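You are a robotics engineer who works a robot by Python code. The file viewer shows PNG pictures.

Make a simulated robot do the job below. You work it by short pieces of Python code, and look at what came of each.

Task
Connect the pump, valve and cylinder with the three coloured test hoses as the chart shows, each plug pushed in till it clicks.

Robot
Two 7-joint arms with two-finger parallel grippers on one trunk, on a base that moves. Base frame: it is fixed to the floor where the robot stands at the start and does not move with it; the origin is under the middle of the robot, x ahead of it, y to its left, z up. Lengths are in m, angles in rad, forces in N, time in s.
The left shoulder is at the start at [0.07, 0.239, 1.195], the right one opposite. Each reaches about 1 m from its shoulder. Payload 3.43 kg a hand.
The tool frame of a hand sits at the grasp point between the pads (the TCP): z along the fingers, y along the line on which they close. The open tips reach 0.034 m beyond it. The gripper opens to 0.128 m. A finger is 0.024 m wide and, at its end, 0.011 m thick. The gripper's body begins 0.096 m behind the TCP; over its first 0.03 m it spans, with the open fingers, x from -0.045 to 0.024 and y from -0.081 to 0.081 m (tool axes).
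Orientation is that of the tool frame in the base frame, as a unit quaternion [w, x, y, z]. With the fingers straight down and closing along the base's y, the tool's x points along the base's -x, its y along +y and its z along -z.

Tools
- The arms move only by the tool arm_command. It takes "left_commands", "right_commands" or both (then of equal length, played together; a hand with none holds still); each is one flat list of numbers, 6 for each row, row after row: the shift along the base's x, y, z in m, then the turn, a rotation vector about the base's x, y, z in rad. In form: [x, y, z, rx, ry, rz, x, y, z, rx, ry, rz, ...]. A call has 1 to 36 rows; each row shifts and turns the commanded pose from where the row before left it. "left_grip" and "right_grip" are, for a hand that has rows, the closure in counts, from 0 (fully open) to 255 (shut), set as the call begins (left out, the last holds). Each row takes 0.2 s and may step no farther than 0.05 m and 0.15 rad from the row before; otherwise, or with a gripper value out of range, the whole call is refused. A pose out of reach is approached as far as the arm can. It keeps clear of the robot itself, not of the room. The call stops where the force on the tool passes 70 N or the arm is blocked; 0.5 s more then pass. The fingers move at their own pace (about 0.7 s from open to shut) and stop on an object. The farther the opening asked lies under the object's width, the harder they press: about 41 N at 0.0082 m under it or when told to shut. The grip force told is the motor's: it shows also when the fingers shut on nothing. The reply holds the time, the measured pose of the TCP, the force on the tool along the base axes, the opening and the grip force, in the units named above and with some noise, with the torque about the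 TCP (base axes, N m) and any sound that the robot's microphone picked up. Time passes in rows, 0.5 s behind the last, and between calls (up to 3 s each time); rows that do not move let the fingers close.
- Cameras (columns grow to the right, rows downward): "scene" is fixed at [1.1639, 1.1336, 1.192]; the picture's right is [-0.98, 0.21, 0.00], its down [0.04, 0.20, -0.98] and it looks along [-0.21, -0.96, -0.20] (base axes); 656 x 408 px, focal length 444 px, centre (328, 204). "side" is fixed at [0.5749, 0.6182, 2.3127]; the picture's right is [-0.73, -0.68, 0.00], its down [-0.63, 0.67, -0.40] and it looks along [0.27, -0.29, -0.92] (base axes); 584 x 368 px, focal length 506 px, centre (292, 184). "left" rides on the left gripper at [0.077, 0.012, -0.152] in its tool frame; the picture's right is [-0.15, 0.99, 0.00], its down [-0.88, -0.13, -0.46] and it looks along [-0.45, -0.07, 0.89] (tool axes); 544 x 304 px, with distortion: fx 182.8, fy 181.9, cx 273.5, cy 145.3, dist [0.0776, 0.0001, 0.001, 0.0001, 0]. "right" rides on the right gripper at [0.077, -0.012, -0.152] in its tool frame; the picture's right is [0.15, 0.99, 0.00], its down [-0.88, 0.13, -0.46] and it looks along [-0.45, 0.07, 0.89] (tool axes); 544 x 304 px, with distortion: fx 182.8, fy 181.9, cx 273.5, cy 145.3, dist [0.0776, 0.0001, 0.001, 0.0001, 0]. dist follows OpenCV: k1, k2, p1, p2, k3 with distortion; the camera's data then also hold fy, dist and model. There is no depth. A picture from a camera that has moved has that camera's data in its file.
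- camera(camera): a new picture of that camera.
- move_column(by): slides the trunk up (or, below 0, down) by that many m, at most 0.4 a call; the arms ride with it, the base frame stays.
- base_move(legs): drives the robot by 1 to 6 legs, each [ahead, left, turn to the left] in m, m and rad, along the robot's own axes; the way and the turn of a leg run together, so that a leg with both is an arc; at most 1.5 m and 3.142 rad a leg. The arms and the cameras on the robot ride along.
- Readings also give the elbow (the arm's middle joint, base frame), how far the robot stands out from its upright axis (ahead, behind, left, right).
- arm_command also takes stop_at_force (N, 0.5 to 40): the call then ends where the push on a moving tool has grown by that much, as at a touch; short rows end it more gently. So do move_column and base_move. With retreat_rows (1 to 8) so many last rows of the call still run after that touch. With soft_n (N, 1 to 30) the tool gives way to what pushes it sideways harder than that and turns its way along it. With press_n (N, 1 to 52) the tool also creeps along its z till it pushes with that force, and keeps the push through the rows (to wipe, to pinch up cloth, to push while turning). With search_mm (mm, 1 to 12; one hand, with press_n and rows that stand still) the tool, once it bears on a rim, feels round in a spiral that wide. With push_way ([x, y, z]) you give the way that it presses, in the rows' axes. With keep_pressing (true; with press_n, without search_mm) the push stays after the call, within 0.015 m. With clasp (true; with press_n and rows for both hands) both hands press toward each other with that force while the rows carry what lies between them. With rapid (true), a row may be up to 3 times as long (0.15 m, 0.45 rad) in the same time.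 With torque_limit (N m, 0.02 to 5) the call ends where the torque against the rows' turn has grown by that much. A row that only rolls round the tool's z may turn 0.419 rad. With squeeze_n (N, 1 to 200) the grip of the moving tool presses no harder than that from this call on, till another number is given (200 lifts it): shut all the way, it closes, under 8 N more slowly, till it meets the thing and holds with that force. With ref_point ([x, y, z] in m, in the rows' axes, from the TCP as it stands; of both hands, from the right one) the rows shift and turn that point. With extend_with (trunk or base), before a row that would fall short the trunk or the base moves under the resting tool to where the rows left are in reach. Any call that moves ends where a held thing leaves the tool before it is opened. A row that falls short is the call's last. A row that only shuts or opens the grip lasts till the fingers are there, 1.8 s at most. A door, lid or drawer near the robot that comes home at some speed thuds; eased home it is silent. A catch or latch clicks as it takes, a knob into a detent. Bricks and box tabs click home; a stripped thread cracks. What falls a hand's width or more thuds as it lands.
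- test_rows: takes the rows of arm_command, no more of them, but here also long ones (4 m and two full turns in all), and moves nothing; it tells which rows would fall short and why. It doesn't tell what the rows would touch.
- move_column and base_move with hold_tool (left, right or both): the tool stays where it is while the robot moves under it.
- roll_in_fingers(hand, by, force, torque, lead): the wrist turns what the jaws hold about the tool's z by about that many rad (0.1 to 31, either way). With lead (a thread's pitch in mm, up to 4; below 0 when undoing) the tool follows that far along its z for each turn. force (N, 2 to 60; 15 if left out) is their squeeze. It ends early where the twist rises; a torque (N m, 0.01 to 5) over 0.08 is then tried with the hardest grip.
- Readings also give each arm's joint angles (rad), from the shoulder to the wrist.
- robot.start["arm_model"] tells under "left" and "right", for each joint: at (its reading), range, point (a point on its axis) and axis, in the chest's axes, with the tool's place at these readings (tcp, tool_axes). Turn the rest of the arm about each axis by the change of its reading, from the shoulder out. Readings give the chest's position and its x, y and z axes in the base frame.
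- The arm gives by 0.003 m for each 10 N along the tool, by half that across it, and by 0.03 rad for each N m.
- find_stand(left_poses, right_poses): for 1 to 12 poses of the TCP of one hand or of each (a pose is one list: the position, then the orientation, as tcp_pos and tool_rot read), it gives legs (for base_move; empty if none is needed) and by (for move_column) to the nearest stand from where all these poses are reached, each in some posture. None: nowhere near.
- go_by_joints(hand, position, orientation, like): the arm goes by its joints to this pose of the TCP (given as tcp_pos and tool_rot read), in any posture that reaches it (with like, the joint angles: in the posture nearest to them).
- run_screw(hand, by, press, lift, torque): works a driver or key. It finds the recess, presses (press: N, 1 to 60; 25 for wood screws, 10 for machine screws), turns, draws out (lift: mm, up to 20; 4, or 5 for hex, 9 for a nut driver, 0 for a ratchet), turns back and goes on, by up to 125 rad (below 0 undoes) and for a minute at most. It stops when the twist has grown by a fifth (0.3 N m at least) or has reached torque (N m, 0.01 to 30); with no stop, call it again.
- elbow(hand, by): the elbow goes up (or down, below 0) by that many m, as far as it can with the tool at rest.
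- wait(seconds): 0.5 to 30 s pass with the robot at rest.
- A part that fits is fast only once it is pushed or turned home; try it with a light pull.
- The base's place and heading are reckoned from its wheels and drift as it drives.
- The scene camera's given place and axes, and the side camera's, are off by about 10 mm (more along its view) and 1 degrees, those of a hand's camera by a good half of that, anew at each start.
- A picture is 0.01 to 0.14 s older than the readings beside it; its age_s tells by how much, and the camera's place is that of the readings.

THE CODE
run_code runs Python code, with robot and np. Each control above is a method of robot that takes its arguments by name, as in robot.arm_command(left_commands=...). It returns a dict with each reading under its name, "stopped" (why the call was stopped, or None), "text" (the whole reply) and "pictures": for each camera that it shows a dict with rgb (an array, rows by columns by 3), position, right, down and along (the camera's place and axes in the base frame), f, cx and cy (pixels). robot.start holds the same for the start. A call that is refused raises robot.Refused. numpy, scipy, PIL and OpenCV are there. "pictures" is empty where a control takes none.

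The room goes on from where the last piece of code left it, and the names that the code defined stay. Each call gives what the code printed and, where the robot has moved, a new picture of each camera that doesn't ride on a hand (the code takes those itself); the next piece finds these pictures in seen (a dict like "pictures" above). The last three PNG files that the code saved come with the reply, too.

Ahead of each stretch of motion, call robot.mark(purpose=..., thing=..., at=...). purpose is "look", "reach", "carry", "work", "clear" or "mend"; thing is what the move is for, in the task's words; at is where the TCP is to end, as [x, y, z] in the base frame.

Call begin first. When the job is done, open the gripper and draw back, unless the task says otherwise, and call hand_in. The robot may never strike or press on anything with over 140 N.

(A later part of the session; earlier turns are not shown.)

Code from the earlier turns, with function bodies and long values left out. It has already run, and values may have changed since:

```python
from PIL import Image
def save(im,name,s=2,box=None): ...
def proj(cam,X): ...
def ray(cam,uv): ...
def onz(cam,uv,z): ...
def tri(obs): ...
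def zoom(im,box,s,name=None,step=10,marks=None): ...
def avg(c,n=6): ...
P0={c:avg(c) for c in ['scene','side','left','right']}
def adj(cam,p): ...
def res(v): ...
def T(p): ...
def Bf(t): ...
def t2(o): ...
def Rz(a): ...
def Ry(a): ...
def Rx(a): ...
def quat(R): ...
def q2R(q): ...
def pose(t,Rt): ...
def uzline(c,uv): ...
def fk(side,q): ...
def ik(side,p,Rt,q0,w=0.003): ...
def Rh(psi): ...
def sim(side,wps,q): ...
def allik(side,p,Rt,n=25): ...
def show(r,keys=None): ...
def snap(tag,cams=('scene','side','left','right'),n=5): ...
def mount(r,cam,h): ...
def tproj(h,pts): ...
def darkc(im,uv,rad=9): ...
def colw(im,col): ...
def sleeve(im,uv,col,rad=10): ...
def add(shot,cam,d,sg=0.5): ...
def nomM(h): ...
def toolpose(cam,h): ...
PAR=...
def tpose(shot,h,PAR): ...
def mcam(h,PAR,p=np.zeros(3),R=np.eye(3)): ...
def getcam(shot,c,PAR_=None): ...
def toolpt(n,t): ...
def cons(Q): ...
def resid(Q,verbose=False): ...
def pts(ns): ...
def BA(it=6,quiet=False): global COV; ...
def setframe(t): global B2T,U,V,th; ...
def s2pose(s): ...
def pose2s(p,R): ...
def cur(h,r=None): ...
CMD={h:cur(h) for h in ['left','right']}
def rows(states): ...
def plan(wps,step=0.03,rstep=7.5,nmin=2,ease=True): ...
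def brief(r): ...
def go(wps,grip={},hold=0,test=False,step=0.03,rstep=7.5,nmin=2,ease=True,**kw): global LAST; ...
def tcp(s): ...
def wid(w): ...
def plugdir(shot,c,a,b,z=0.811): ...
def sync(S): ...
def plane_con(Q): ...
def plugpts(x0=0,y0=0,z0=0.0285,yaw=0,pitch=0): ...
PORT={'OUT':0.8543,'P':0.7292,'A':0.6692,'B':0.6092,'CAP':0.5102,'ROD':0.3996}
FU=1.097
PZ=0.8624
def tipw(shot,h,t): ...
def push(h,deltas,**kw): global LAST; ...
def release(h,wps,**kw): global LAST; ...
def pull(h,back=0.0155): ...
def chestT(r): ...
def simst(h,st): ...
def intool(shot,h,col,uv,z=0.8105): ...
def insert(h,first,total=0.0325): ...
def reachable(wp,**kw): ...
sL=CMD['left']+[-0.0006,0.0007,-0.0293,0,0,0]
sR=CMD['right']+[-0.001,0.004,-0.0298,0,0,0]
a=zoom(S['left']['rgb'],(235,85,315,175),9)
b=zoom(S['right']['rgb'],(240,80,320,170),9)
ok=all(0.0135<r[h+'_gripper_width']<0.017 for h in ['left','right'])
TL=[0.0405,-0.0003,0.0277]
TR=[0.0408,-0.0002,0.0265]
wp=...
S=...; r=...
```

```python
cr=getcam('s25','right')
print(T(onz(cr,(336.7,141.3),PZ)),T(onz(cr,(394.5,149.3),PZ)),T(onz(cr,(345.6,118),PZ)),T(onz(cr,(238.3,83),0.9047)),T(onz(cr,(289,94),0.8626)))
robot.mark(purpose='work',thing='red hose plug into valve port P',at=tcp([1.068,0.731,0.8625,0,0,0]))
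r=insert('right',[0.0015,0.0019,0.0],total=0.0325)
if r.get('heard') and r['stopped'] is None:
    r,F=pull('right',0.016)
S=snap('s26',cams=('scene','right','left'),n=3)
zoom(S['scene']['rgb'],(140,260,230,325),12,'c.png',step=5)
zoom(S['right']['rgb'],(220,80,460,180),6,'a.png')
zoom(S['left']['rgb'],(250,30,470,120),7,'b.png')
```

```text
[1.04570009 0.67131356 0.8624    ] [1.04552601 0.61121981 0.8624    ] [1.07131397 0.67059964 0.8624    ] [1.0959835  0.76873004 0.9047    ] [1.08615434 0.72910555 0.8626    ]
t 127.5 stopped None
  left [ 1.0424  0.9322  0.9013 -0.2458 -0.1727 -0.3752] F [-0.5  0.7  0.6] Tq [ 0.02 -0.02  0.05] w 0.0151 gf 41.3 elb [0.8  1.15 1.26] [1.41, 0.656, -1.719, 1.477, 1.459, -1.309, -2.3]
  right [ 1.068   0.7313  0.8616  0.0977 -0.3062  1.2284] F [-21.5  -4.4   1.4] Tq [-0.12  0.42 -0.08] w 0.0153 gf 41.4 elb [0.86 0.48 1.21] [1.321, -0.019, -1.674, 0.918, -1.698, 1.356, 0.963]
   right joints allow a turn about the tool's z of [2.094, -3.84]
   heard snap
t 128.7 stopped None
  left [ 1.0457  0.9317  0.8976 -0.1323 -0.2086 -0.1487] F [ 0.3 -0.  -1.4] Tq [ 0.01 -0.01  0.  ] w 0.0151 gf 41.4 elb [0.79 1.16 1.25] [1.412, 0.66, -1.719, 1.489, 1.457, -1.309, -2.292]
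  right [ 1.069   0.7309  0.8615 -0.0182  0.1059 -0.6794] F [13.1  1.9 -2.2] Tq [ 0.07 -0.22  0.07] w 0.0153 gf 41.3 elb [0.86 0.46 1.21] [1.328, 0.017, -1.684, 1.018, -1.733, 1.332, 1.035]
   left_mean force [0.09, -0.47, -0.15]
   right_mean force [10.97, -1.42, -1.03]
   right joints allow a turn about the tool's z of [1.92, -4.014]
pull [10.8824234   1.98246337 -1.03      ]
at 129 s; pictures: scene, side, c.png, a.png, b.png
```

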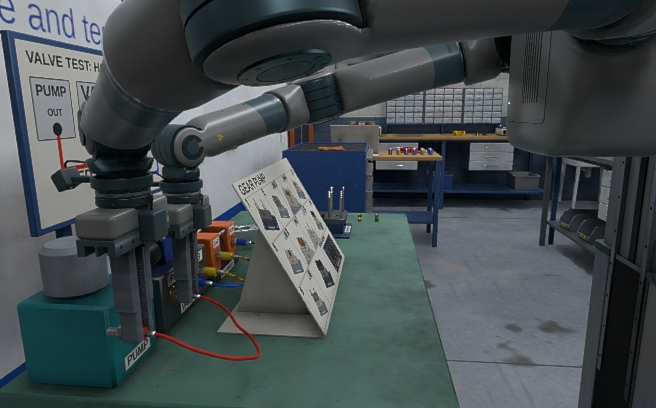

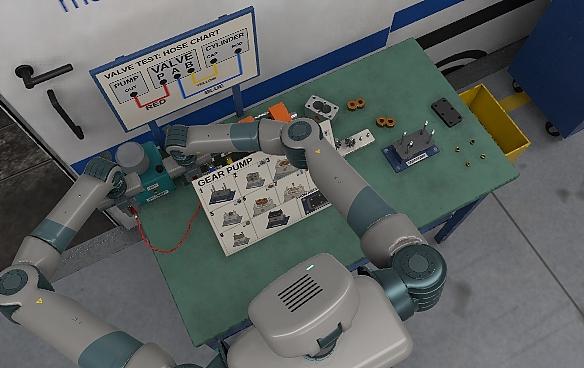

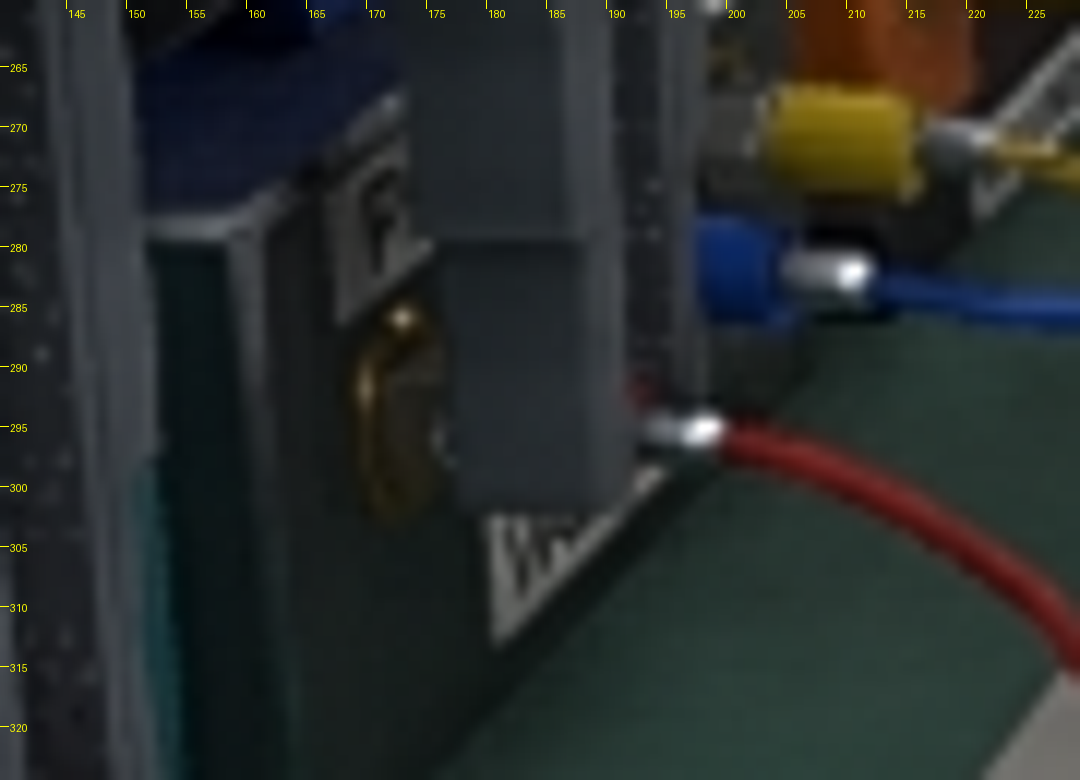

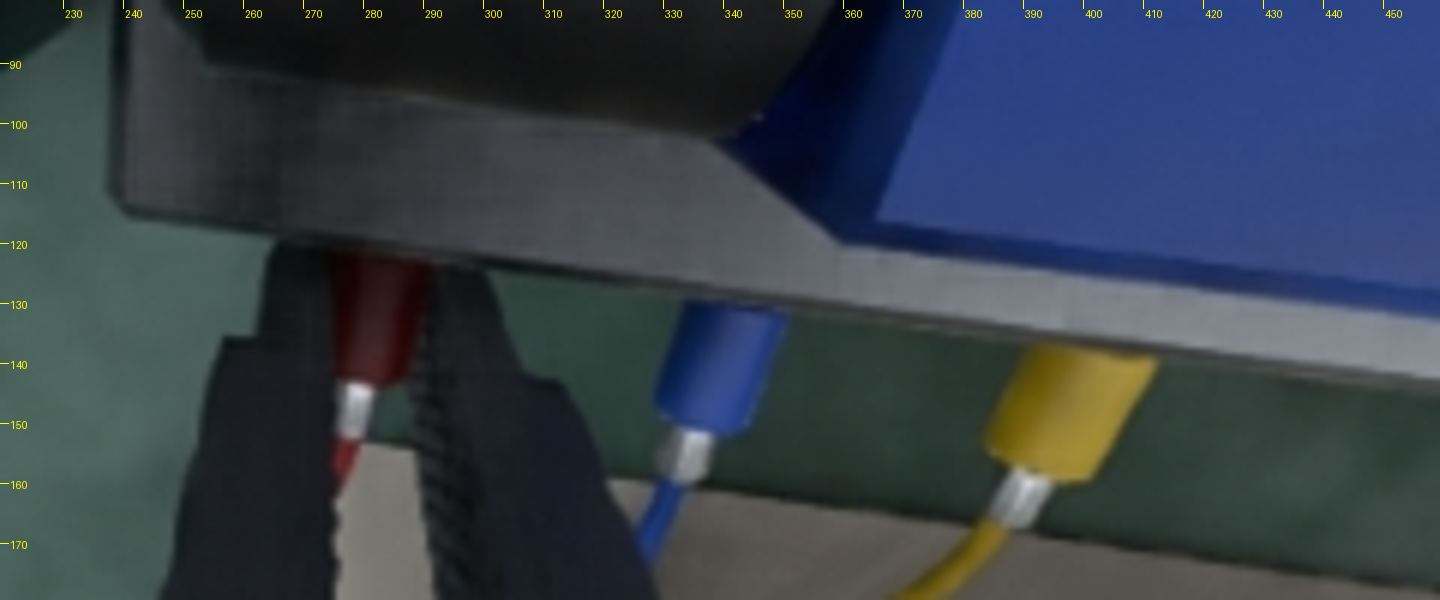

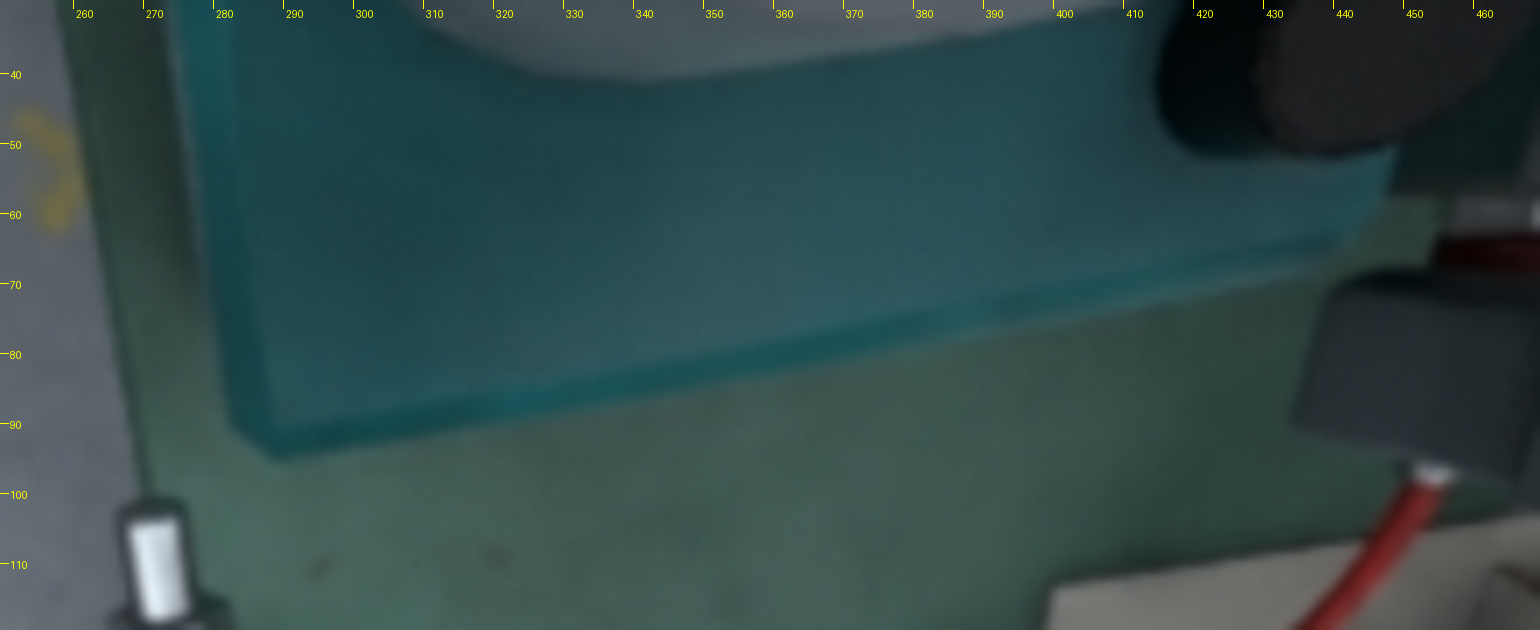

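```python
cl=getcam('s26','left')
for z in (0.920,0.922,0.925): 
    p=np.array([T(onz(cl,uv,z)) for uv in [(288.6,90.7),(441.5,62.2)]]); print(z,np.round(p,4),np.round(p.mean(0),4))
print(np.round(pose2s(*tpose('s26','left',PAR)),4),CMD)
CMD['right']=np.array([1.0635,0.7311,0.8625,0,0,0]); CMD['left']=np.array([1.045,0.932,0.8995,-0.2,-0.2,-0.2])
robot.mark(purpose='clear',thing='red hose plug in valve port P',at=tcp([0.85,0.50,1.16,-15,0,0]))
r=release('right',[[1.061,0.731,0.93,0,0,0],[1.05,0.70,1.12,0,0,0]])
wp={'right':[[0.98,0.61,1.16,-5,0,0],[0.85,0.50,1.16,-15,0,0]],
    'left':[[1.045,0.915,0.892,0,0,0],[1.0465,0.8559,0.8632,0,0,0]]}
if r['stopped'] is None and reachable(wp):
    robot.mark(purpose='carry',thing='red hose plug to pump port OUT',at=tcp(wp['left'][-1]))
    r=go(wp,hold=1)
    S=snap('s27',cams=('scene','left'),n=4)
    print(T(tipw('s27','left',TL)))
    zoom(S['scene']['rgb'],(115,280,215,350),13,'c.png',step=5,marks=proj(getcam('s27','scene'),[tipw('s27','left',TL),PAR['p:OUT']]))
    zoom(S['left']['rgb'],(160,50,460,170),5.8,'a.png',marks=proj(getcam('s27','left'),[tipw('s27','left',TL),Bf([1.0445,0.7312,PZ])]))
```

```text
0.92 [[1.0996 0.915  0.92  ]
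 [1.1003 0.7994 0.92  ]] [1.0999 0.8572 0.92  ]
0.922 [[1.1    0.915  0.922 ]
 [1.1007 0.8009 0.922 ]] [1.1003 0.858  0.922 ]
0.925 [[1.1006 0.9152 0.925 ]
 [1.1013 0.8032 0.925 ]] [1.1009 0.8592 0.925 ]
[ 1.047   0.9326  0.8991 -0.1162 -0.0388 -0.156 ] {'left': array([1.045, 0.932, 0.9  , 0.   , 0.   , 0.   ]), 'right': array([1.0635, 0.7311, 0.8625, 0.    , 0.    , 0.    ])}
t 133.4 stopped None
  left [ 1.0445  0.9324  0.9    -0.1325 -0.1909 -0.2619] F [-0.2  0.  -0.6] Tq [-0.    0.01 -0.03] w 0.0151 gf 41.2 elb [0.8  1.15 1.25] [1.412, 0.66, -1.719, 1.484, 1.457, -1.309, -2.297]
  right [1.0491 0.6989 1.1195 0.2077 0.     0.    ] F [ 0.3 -0.4  0.3] Tq [-0.02 -0.01  0.  ] w 0.0402 gf 0.0 elb [0.87 0.4  1.36] [1.658, 0.152, -1.52, 1.288, -1.51, 1.651, 1.14]
   right joints allow a turn about the tool's z of [1.92, -4.014]
every row is in reach
rows 13
t 137.4 stopped None
  left [ 1.0453  0.8563  0.8645  0.3212  0.244  -0.0787] F [-0.1  0.3 -0.6] Tq [ 0.04 -0.01  0.  ] w 0.0151 gf 40.7 elb [0.83 1.1  1.23] [1.361, 0.504, -1.733, 1.412, 1.419, -1.285, -2.194]
  right [  0.8484   0.499    1.1587 -14.9305  -0.2199  -0.0644] F [-0.6 -0.4  0.4] Tq [ 0.    0.03 -0.01] w 0.0402 gf 0.1 elb [0.77 0.17 1.38] [1.738, 0.744, -1.449, 2.194, -1.335, 1.693, 1.733]
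   left joints allow a turn about the tool's z of [0.698, -5.236]
   right joints allow a turn about the tool's z of [1.222, -4.712]
[1.08811282 0.85496438 0.86297602]
at 137 s; pictures: scene, side, c.png, a.png
```

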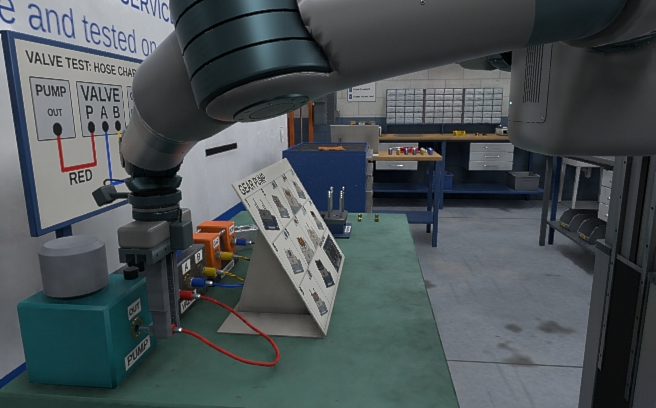

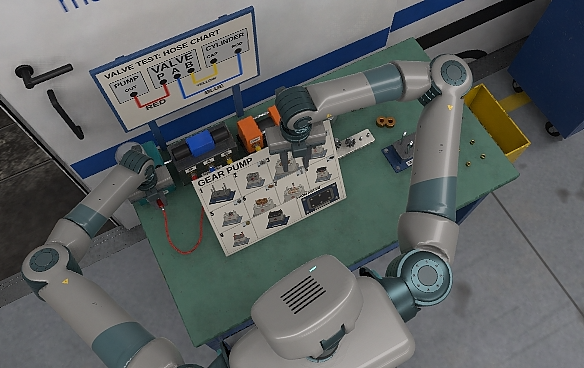

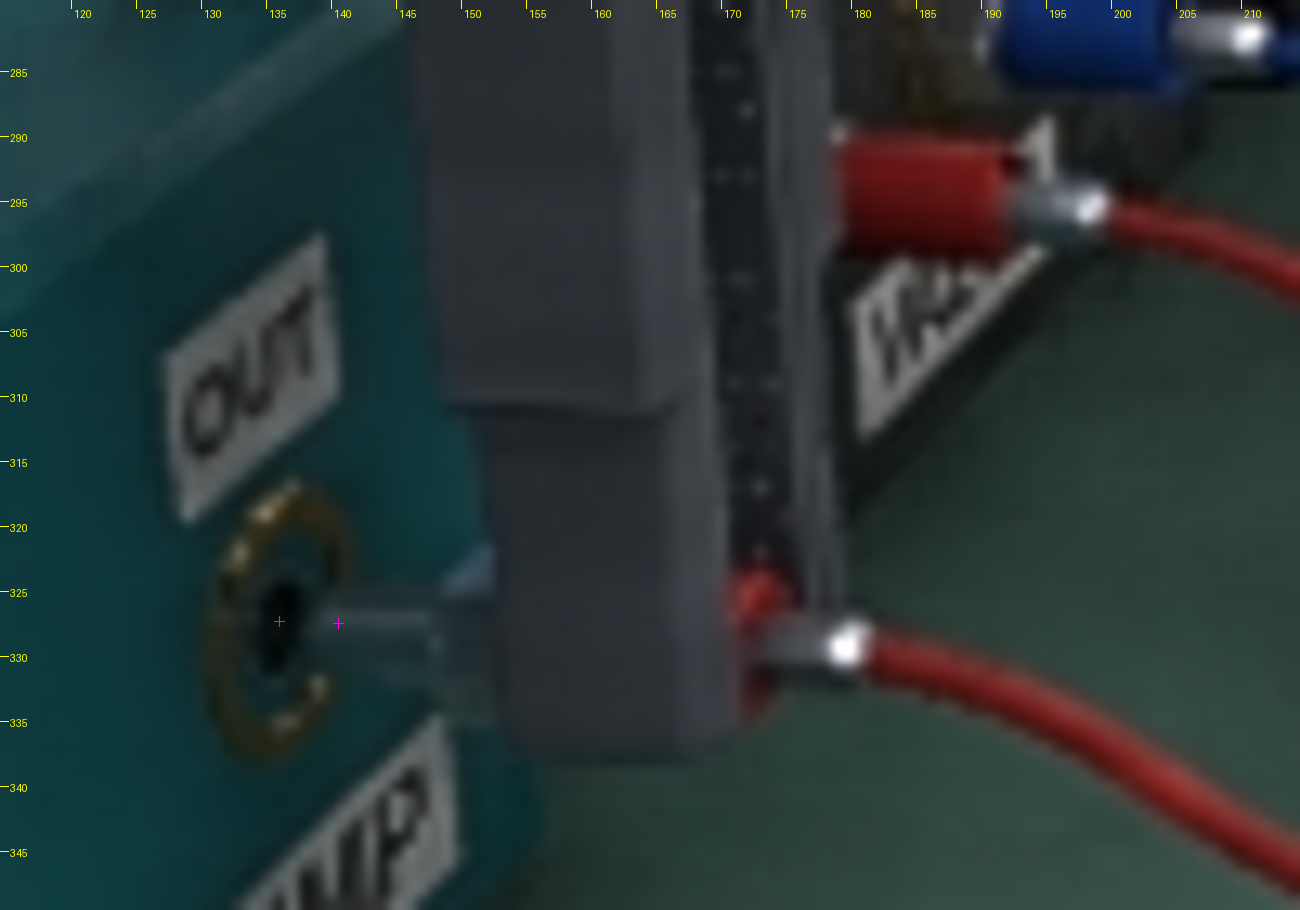

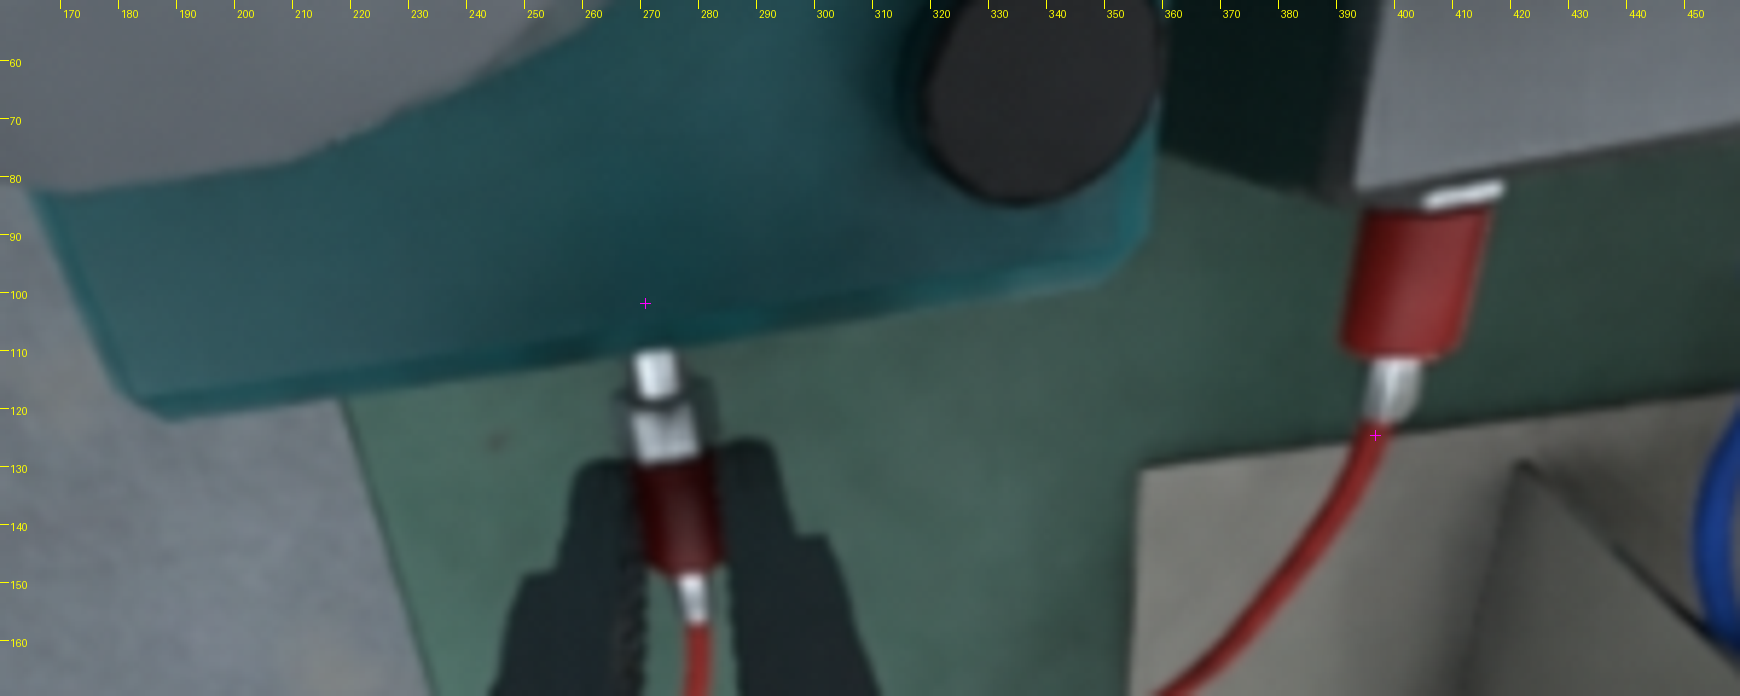

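```python
cl=getcam('s27','left'); cl2=getcam('s26','left')
a,ea=tri([(cl,(182.7,118)),(cl2,(288.6,90.7))]); b,eb=tri([(cl,(352.5,93.3)),(cl2,(441.5,62.2))]); print(T(a),T(b),ea,eb)
for z in (0.920,0.922,0.925):
    p=np.array([T(onz(cl,uv,z)) for uv in [(182.7,118),(352.5,93.3)]]); print(z,np.round(p,4),np.round(p.mean(0),4))
print('P plug',T(onz(cl,(403.3,98.5),PZ)),T(onz(cl,(399,122),PZ)),'own nipple',T(onz(cl,(272.6,114),0.8628)))
```

```text
[1.09940362 0.91493601 0.91998624] [1.09878865 0.79597468 0.9158567 ] [array([-0.1, -0.2]), array([0. , 0.2])] [array([-0.3, -1. ]), array([0.2, 0.9])]
0.92 [[1.0992 0.9149 0.92  ]
 [1.0992 0.7973 0.92  ]] [1.0992 0.8561 0.92  ]
0.922 [[1.0998 0.9138 0.922 ]
 [1.0997 0.798  0.922 ]] [1.0997 0.8559 0.922 ]
0.925 [[1.1006 0.9121 0.925 ]
 [1.1005 0.7991 0.925 ]] [1.1005 0.8556 0.925 ]
P plug [1.07102388 0.72954526 0.8624    ] [1.04701253 0.7294033  0.8624    ] own nipple [1.07532509 0.85506695 0.8628    ]
at 137 s; pictures: none, as the robot has not moved
```

```python
robot.mark(purpose='work',thing='red hose plug into pump port OUT',at=tcp([1.0685,0.8562,0.8637,0,0,0]))
r=insert('left',[0.002,0.0003,0.0005],total=0.0335)
if r.get('heard') and r['stopped'] is None:
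    r,F=pull('left',0.0158)
S=snap('s28',cams=('scene','left'),n=3)
zoom(S['scene']['rgb'],(115,280,215,350),12,'c.png',step=5)
zoom(S['left']['rgb'],(160,70,460,190),5,'a.png')
```

```text
t 141.2 stopped None
  left [1.0704 0.8542 0.8653 0.0916 0.2952 1.0895] F [-21.8  -1.2   3.4] Tq [-0.03  0.37  0.  ] w 0.0151 gf 40.7 elb [0.83 1.07 1.23] [1.353, 0.447, -1.712, 1.26, 1.461, -1.304, -2.299]
  right [  0.8474   0.4982   1.1591 -14.9307  -0.1877  -0.1743] F [ 0.   0.2 -0.5] Tq [-0.    0.01 -0.01] w 0.0402 gf 0.1 elb [0.77 0.17 1.38] [1.737, 0.744, -1.449, 2.189, -1.337, 1.693, 1.728]
   left joints allow a turn about the tool's z of [0.698, -5.411]
   heard snap
t 142.6 stopped None
  left [ 1.0684  0.8552  0.8642  0.0948  0.0877 -0.5663] F [11.5 -2.9 -3.8] Tq [-0.11 -0.18 -0.13] w 0.0151 gf 41.1 elb [0.83 1.08 1.23] [1.354, 0.478, -1.712, 1.337, 1.421, -1.283, -2.246]
  right [  0.85     0.4987   1.1587 -14.9305  -0.2199  -0.0644] F [-0.5 -1.5 -0.5] Tq [0.   0.02 0.  ] w 0.0402 gf 0.1 elb [0.77 0.17 1.38] [1.74, 0.745, -1.447, 2.197, -1.333, 1.693, 1.737]
   left_mean force [9.82, -6.66, -3.48]
   right_mean force [0.01, -0.1, 0.13]
   left joints allow a turn about the tool's z of [0.698, -5.236]
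pull [11.37999593 -3.35912081 -3.48      ]
at 143 s; pictures: scene, side, c.png, a.png
```

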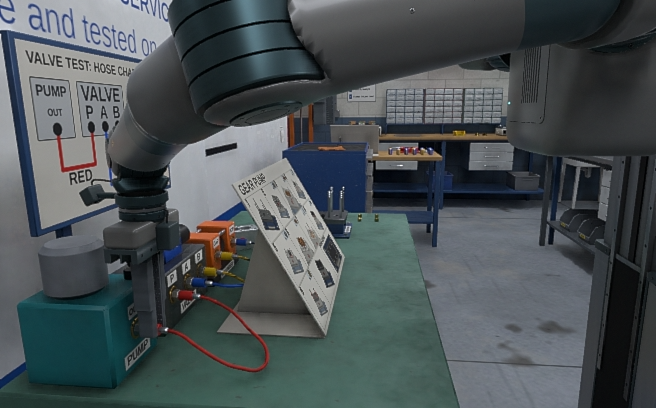

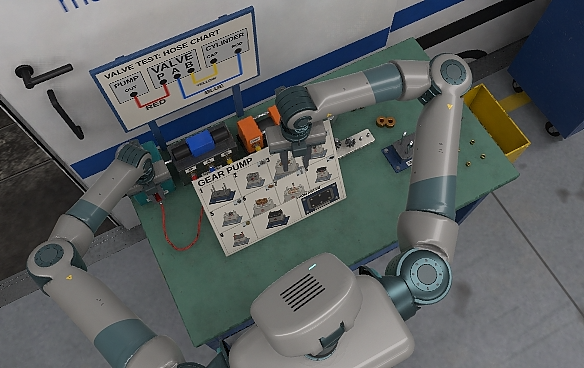

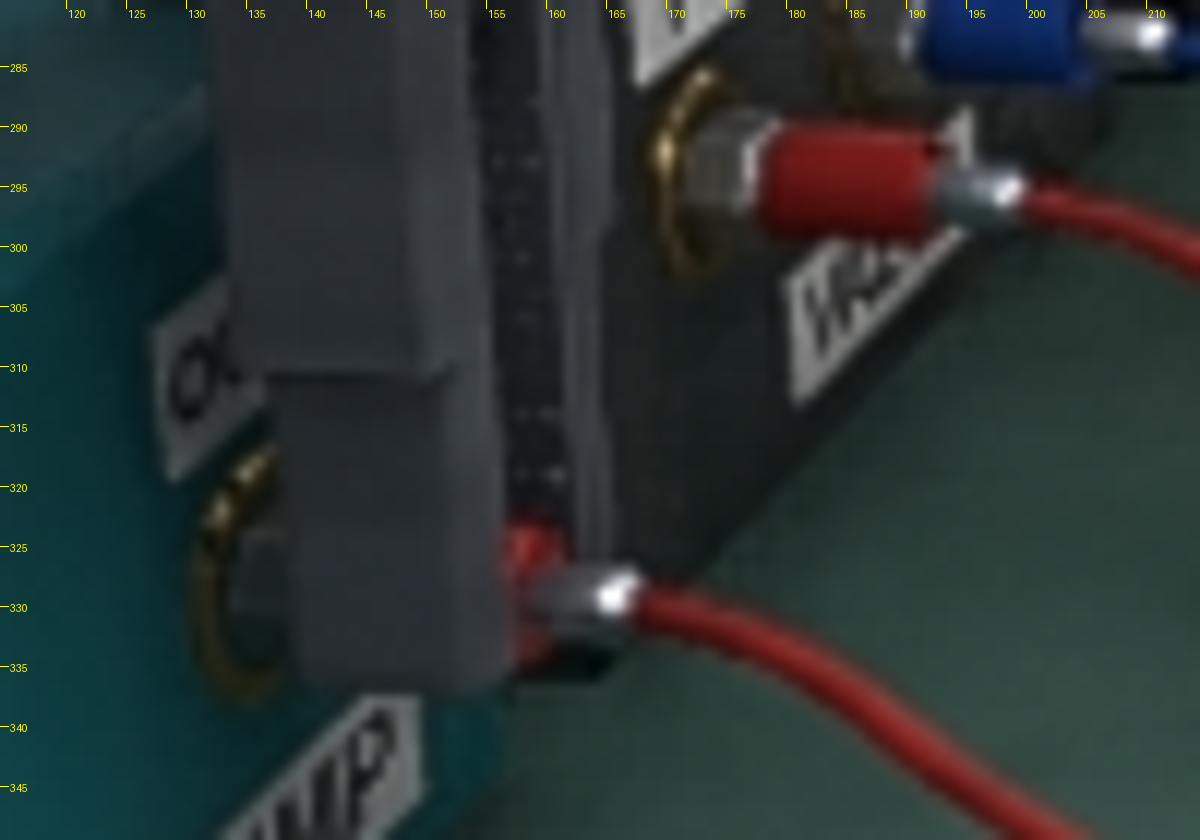

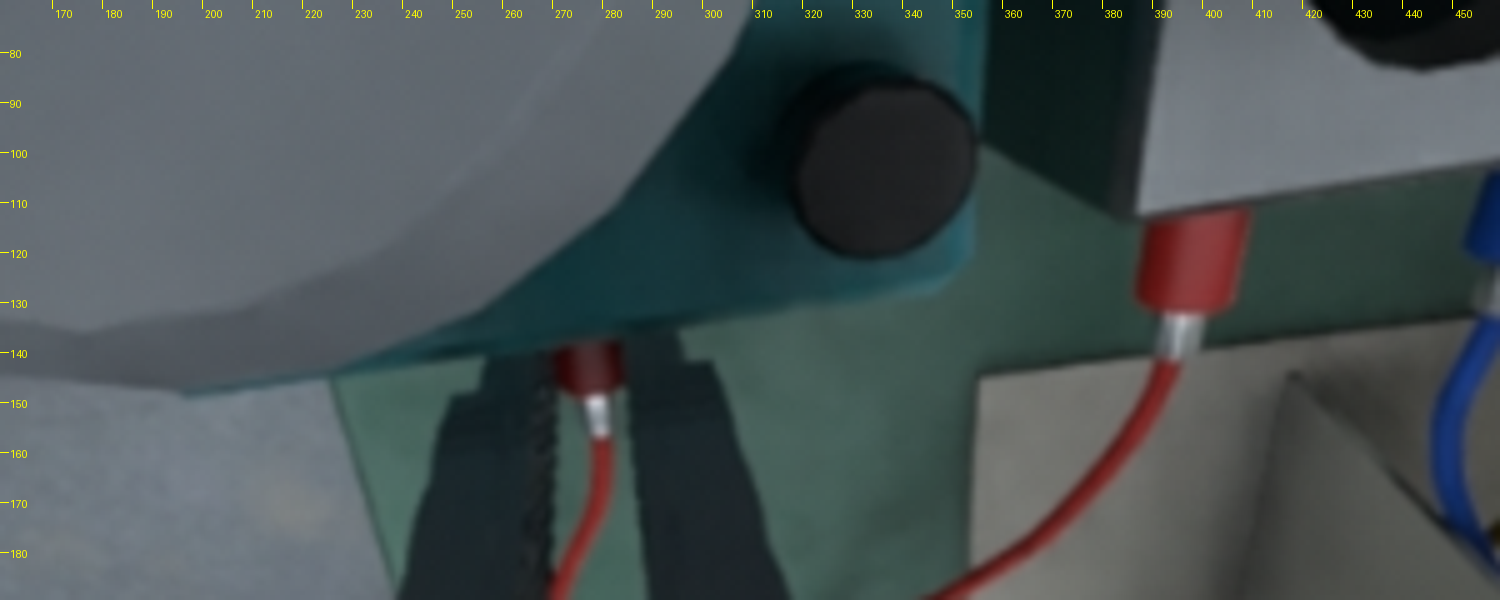

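```python
CMD['left']=np.array([1.064,0.8558,0.8643,0,0,0])
w=[[1.06,0.856,0.93,0,0,0],[1.02,0.87,1.09,3,0,0],[0.86,0.91,1.16,15,0,0]]
if reachable({'left':w}):
    robot.mark(purpose='clear',thing='red hose plug in pump port OUT',at=tcp(w[-1]))
    r=release('left',w)
S=snap('end',n=4)
zoom(S['scene']['rgb'],(100,200,300,380),8,'c.png')
a=P0['side']['rgb'][20:340,100:540]; b=S['side']['rgb'][20:340,100:540]
save(np.hstack([a,b]),'a.png',2)
save(np.vstack([S['left']['rgb'],S['right']['rgb']]),'hands.png',2)
```

```text
every row is in reach
t 148.2 stopped None
  left [ 0.8586  0.9108  1.1599 15.1792  0.2266  0.1196] F [-0.7  0.1 -0.4] Tq [ 0.02  0.01 -0.02] w 0.0401 gf 0.0 elb [0.74 1.22 1.39] [1.801, 0.874, -1.534, 2.173, 1.812, -1.663, -1.566]
  right [  0.8477   0.5001   1.1594 -14.9305  -0.2199  -0.0644] F [ 0.2 -0.   0.3] Tq [-0.05  0.    0.  ] w 0.0402 gf 0.0 elb [0.78 0.17 1.38] [1.744, 0.744, -1.454, 2.19, -1.333, 1.688, 1.728]
   left joints allow a turn about the tool's z of [1.396, -4.887]
at 148 s; pictures: scene, side, c.png, a.png, hands.png
```

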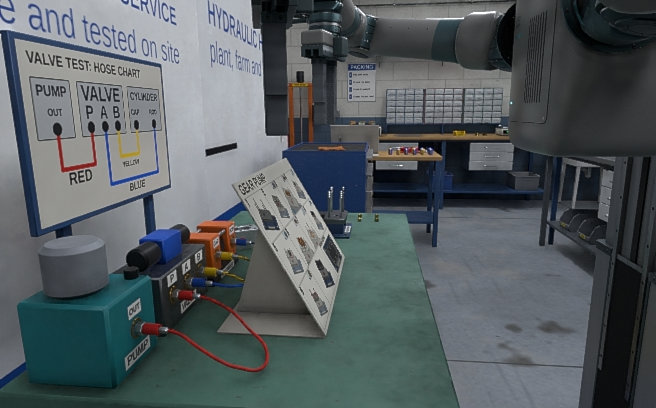

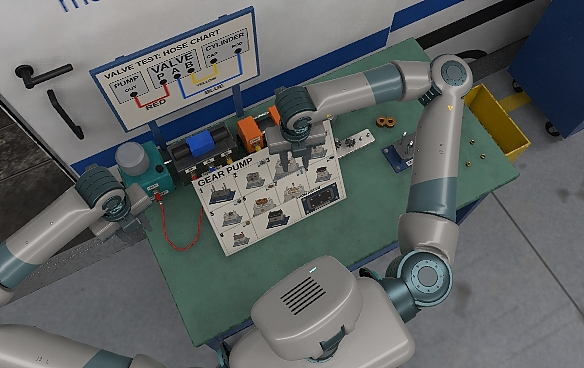

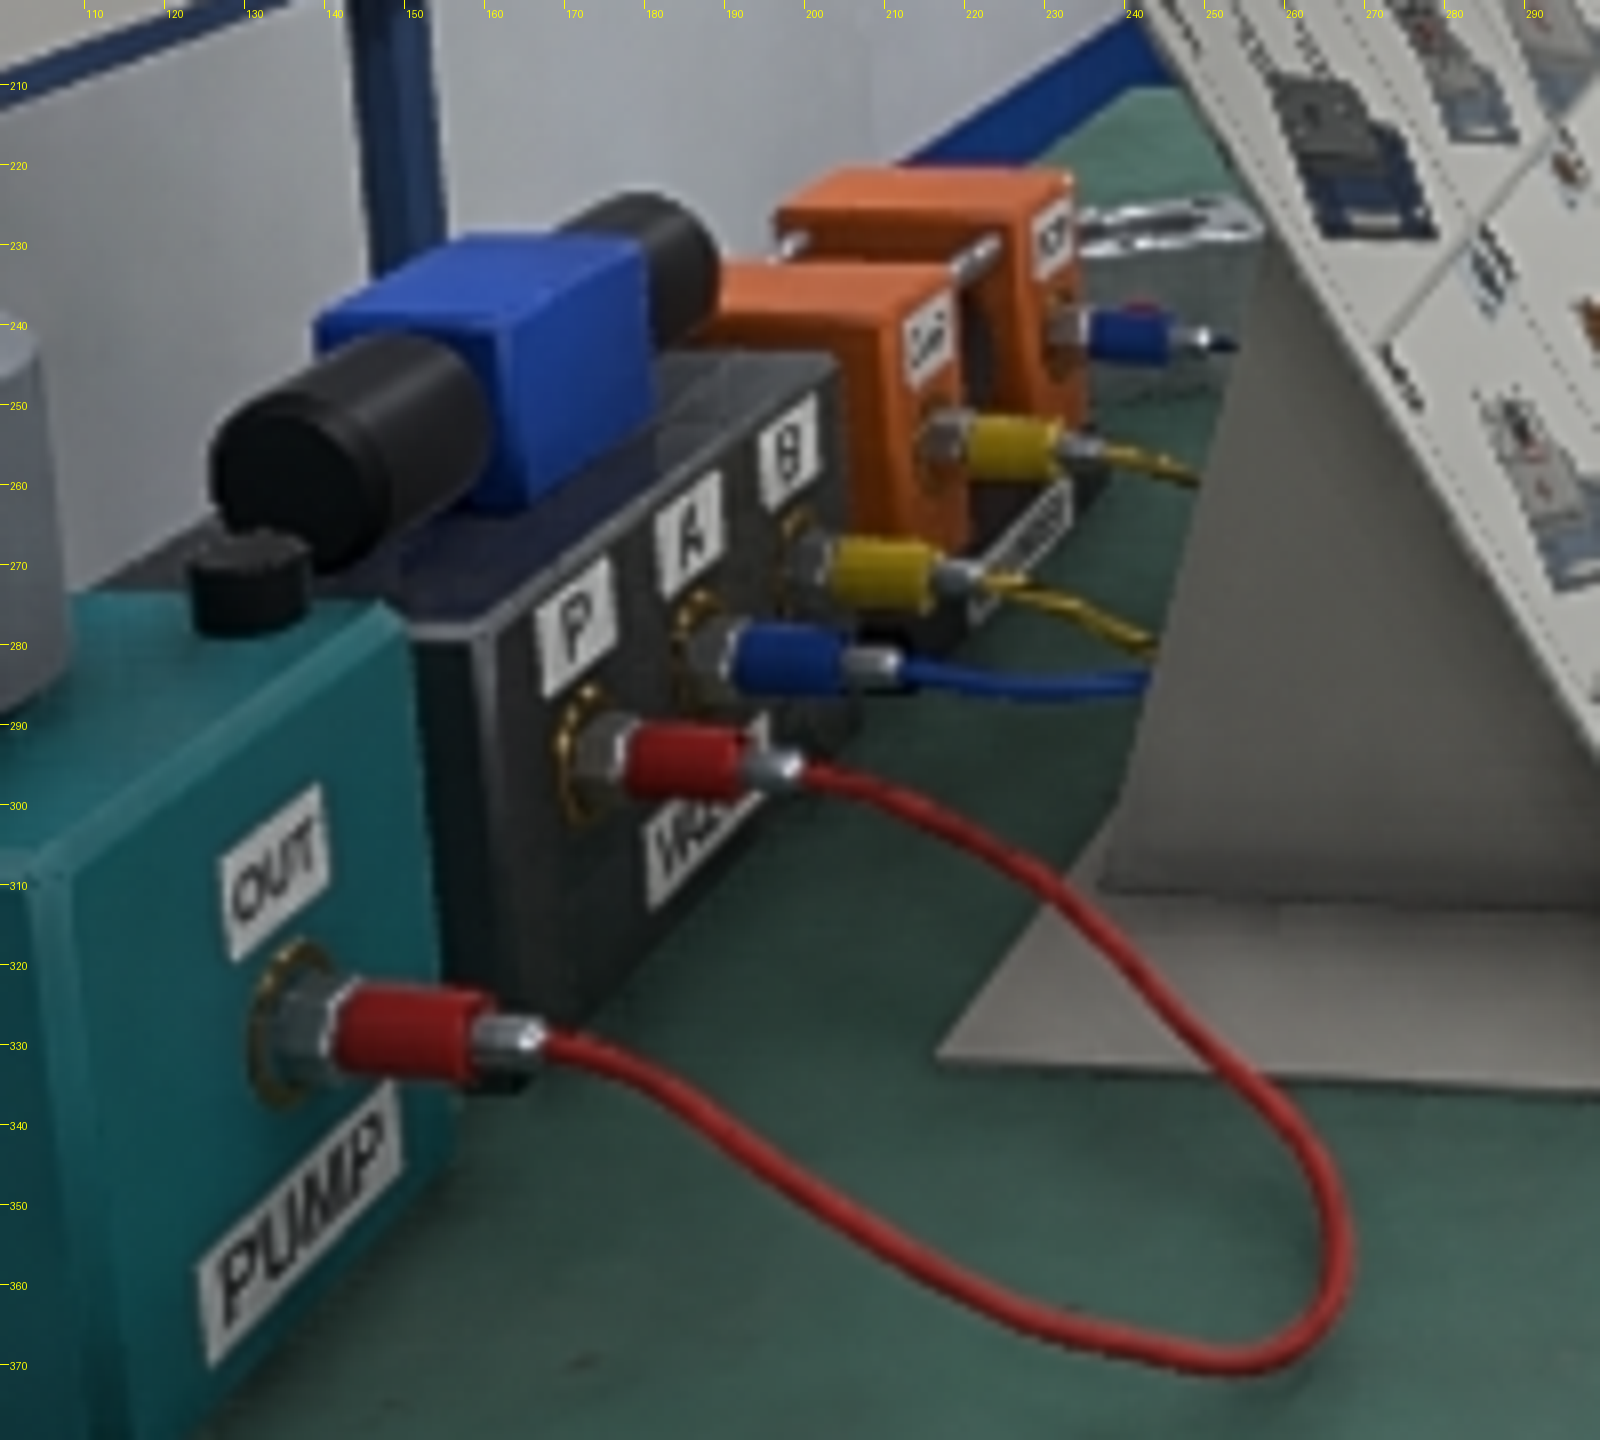

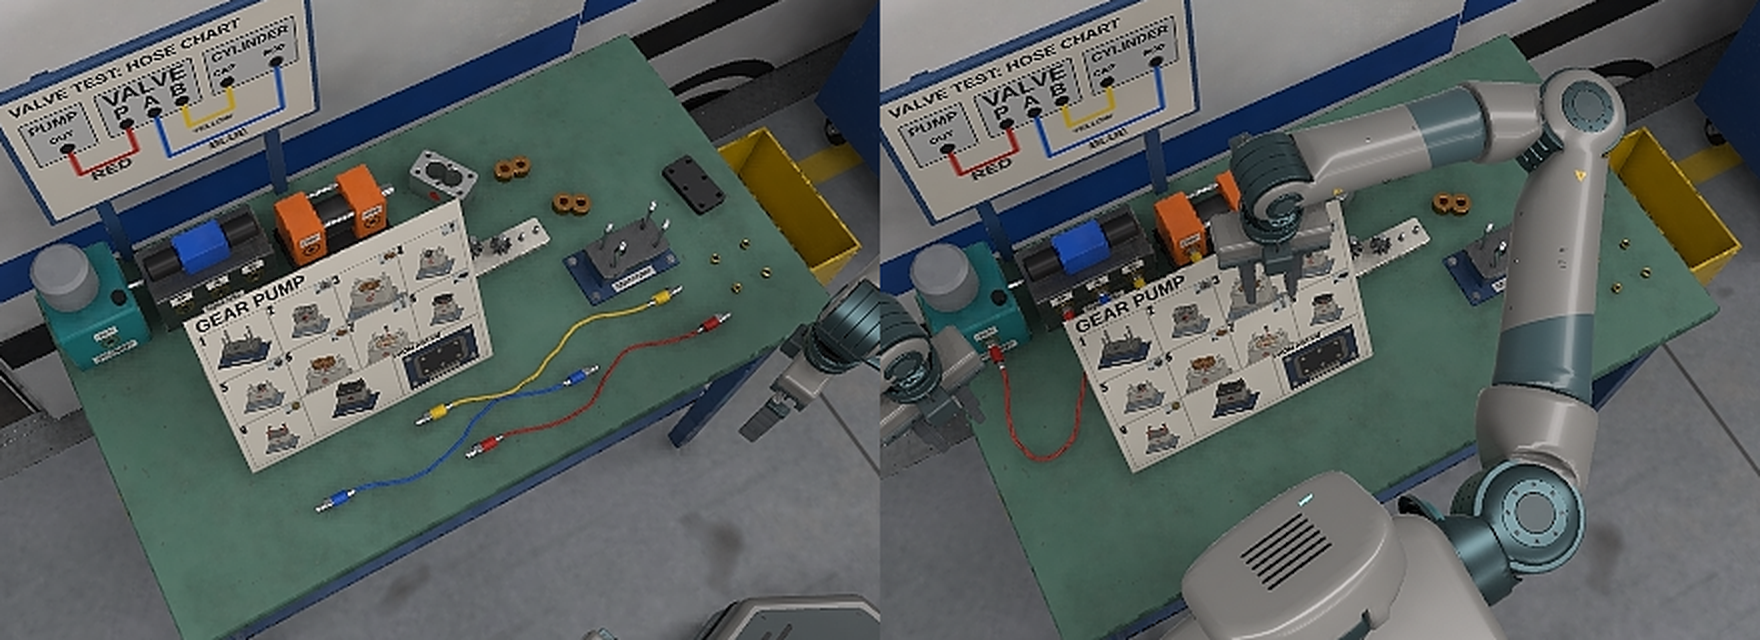

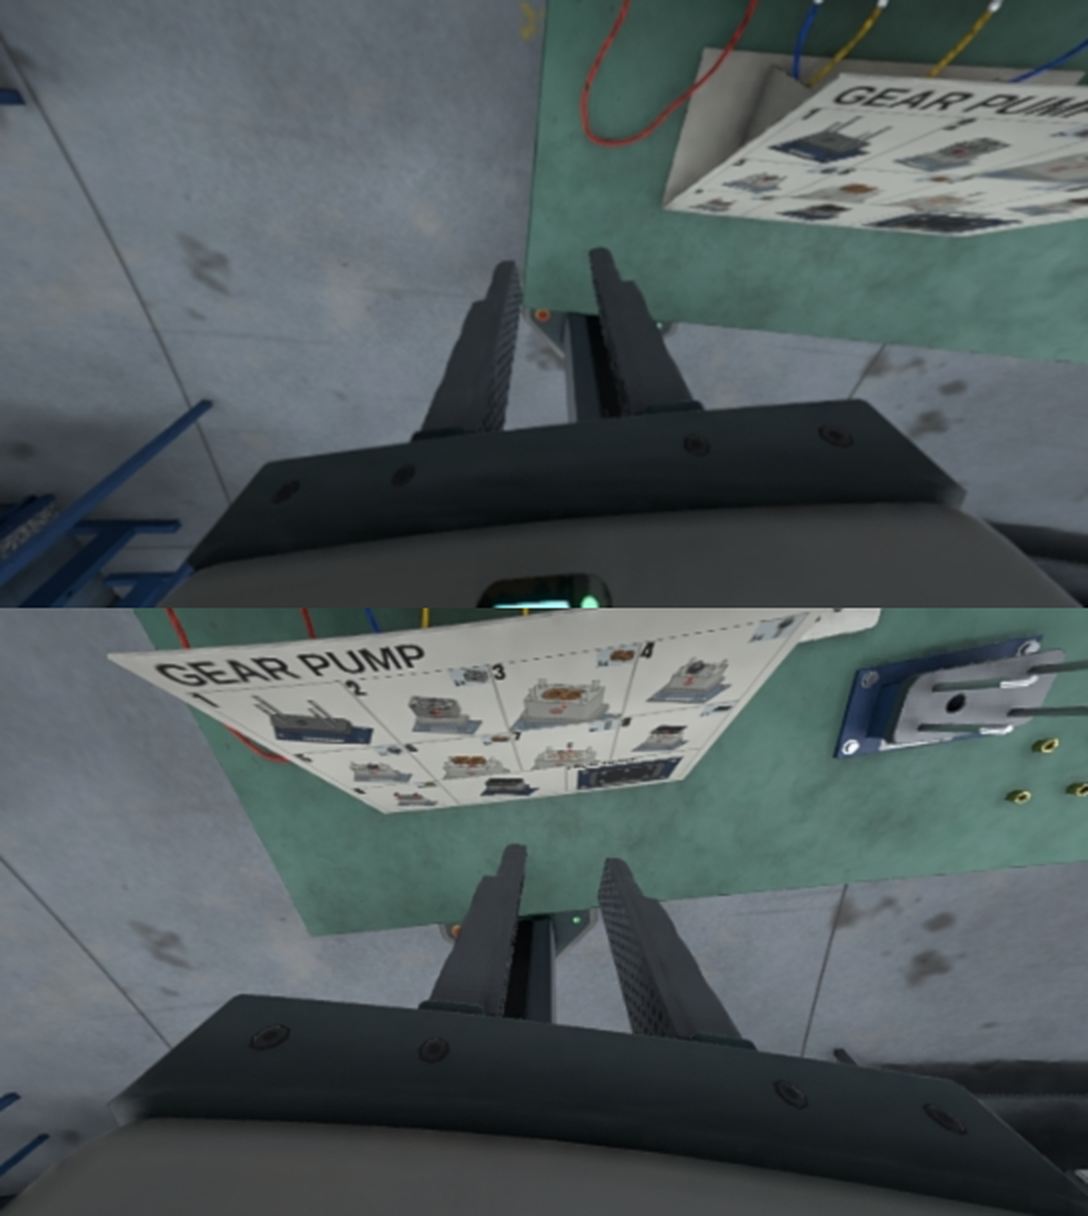

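Request:
hand_in()

```text
Handed in.
```

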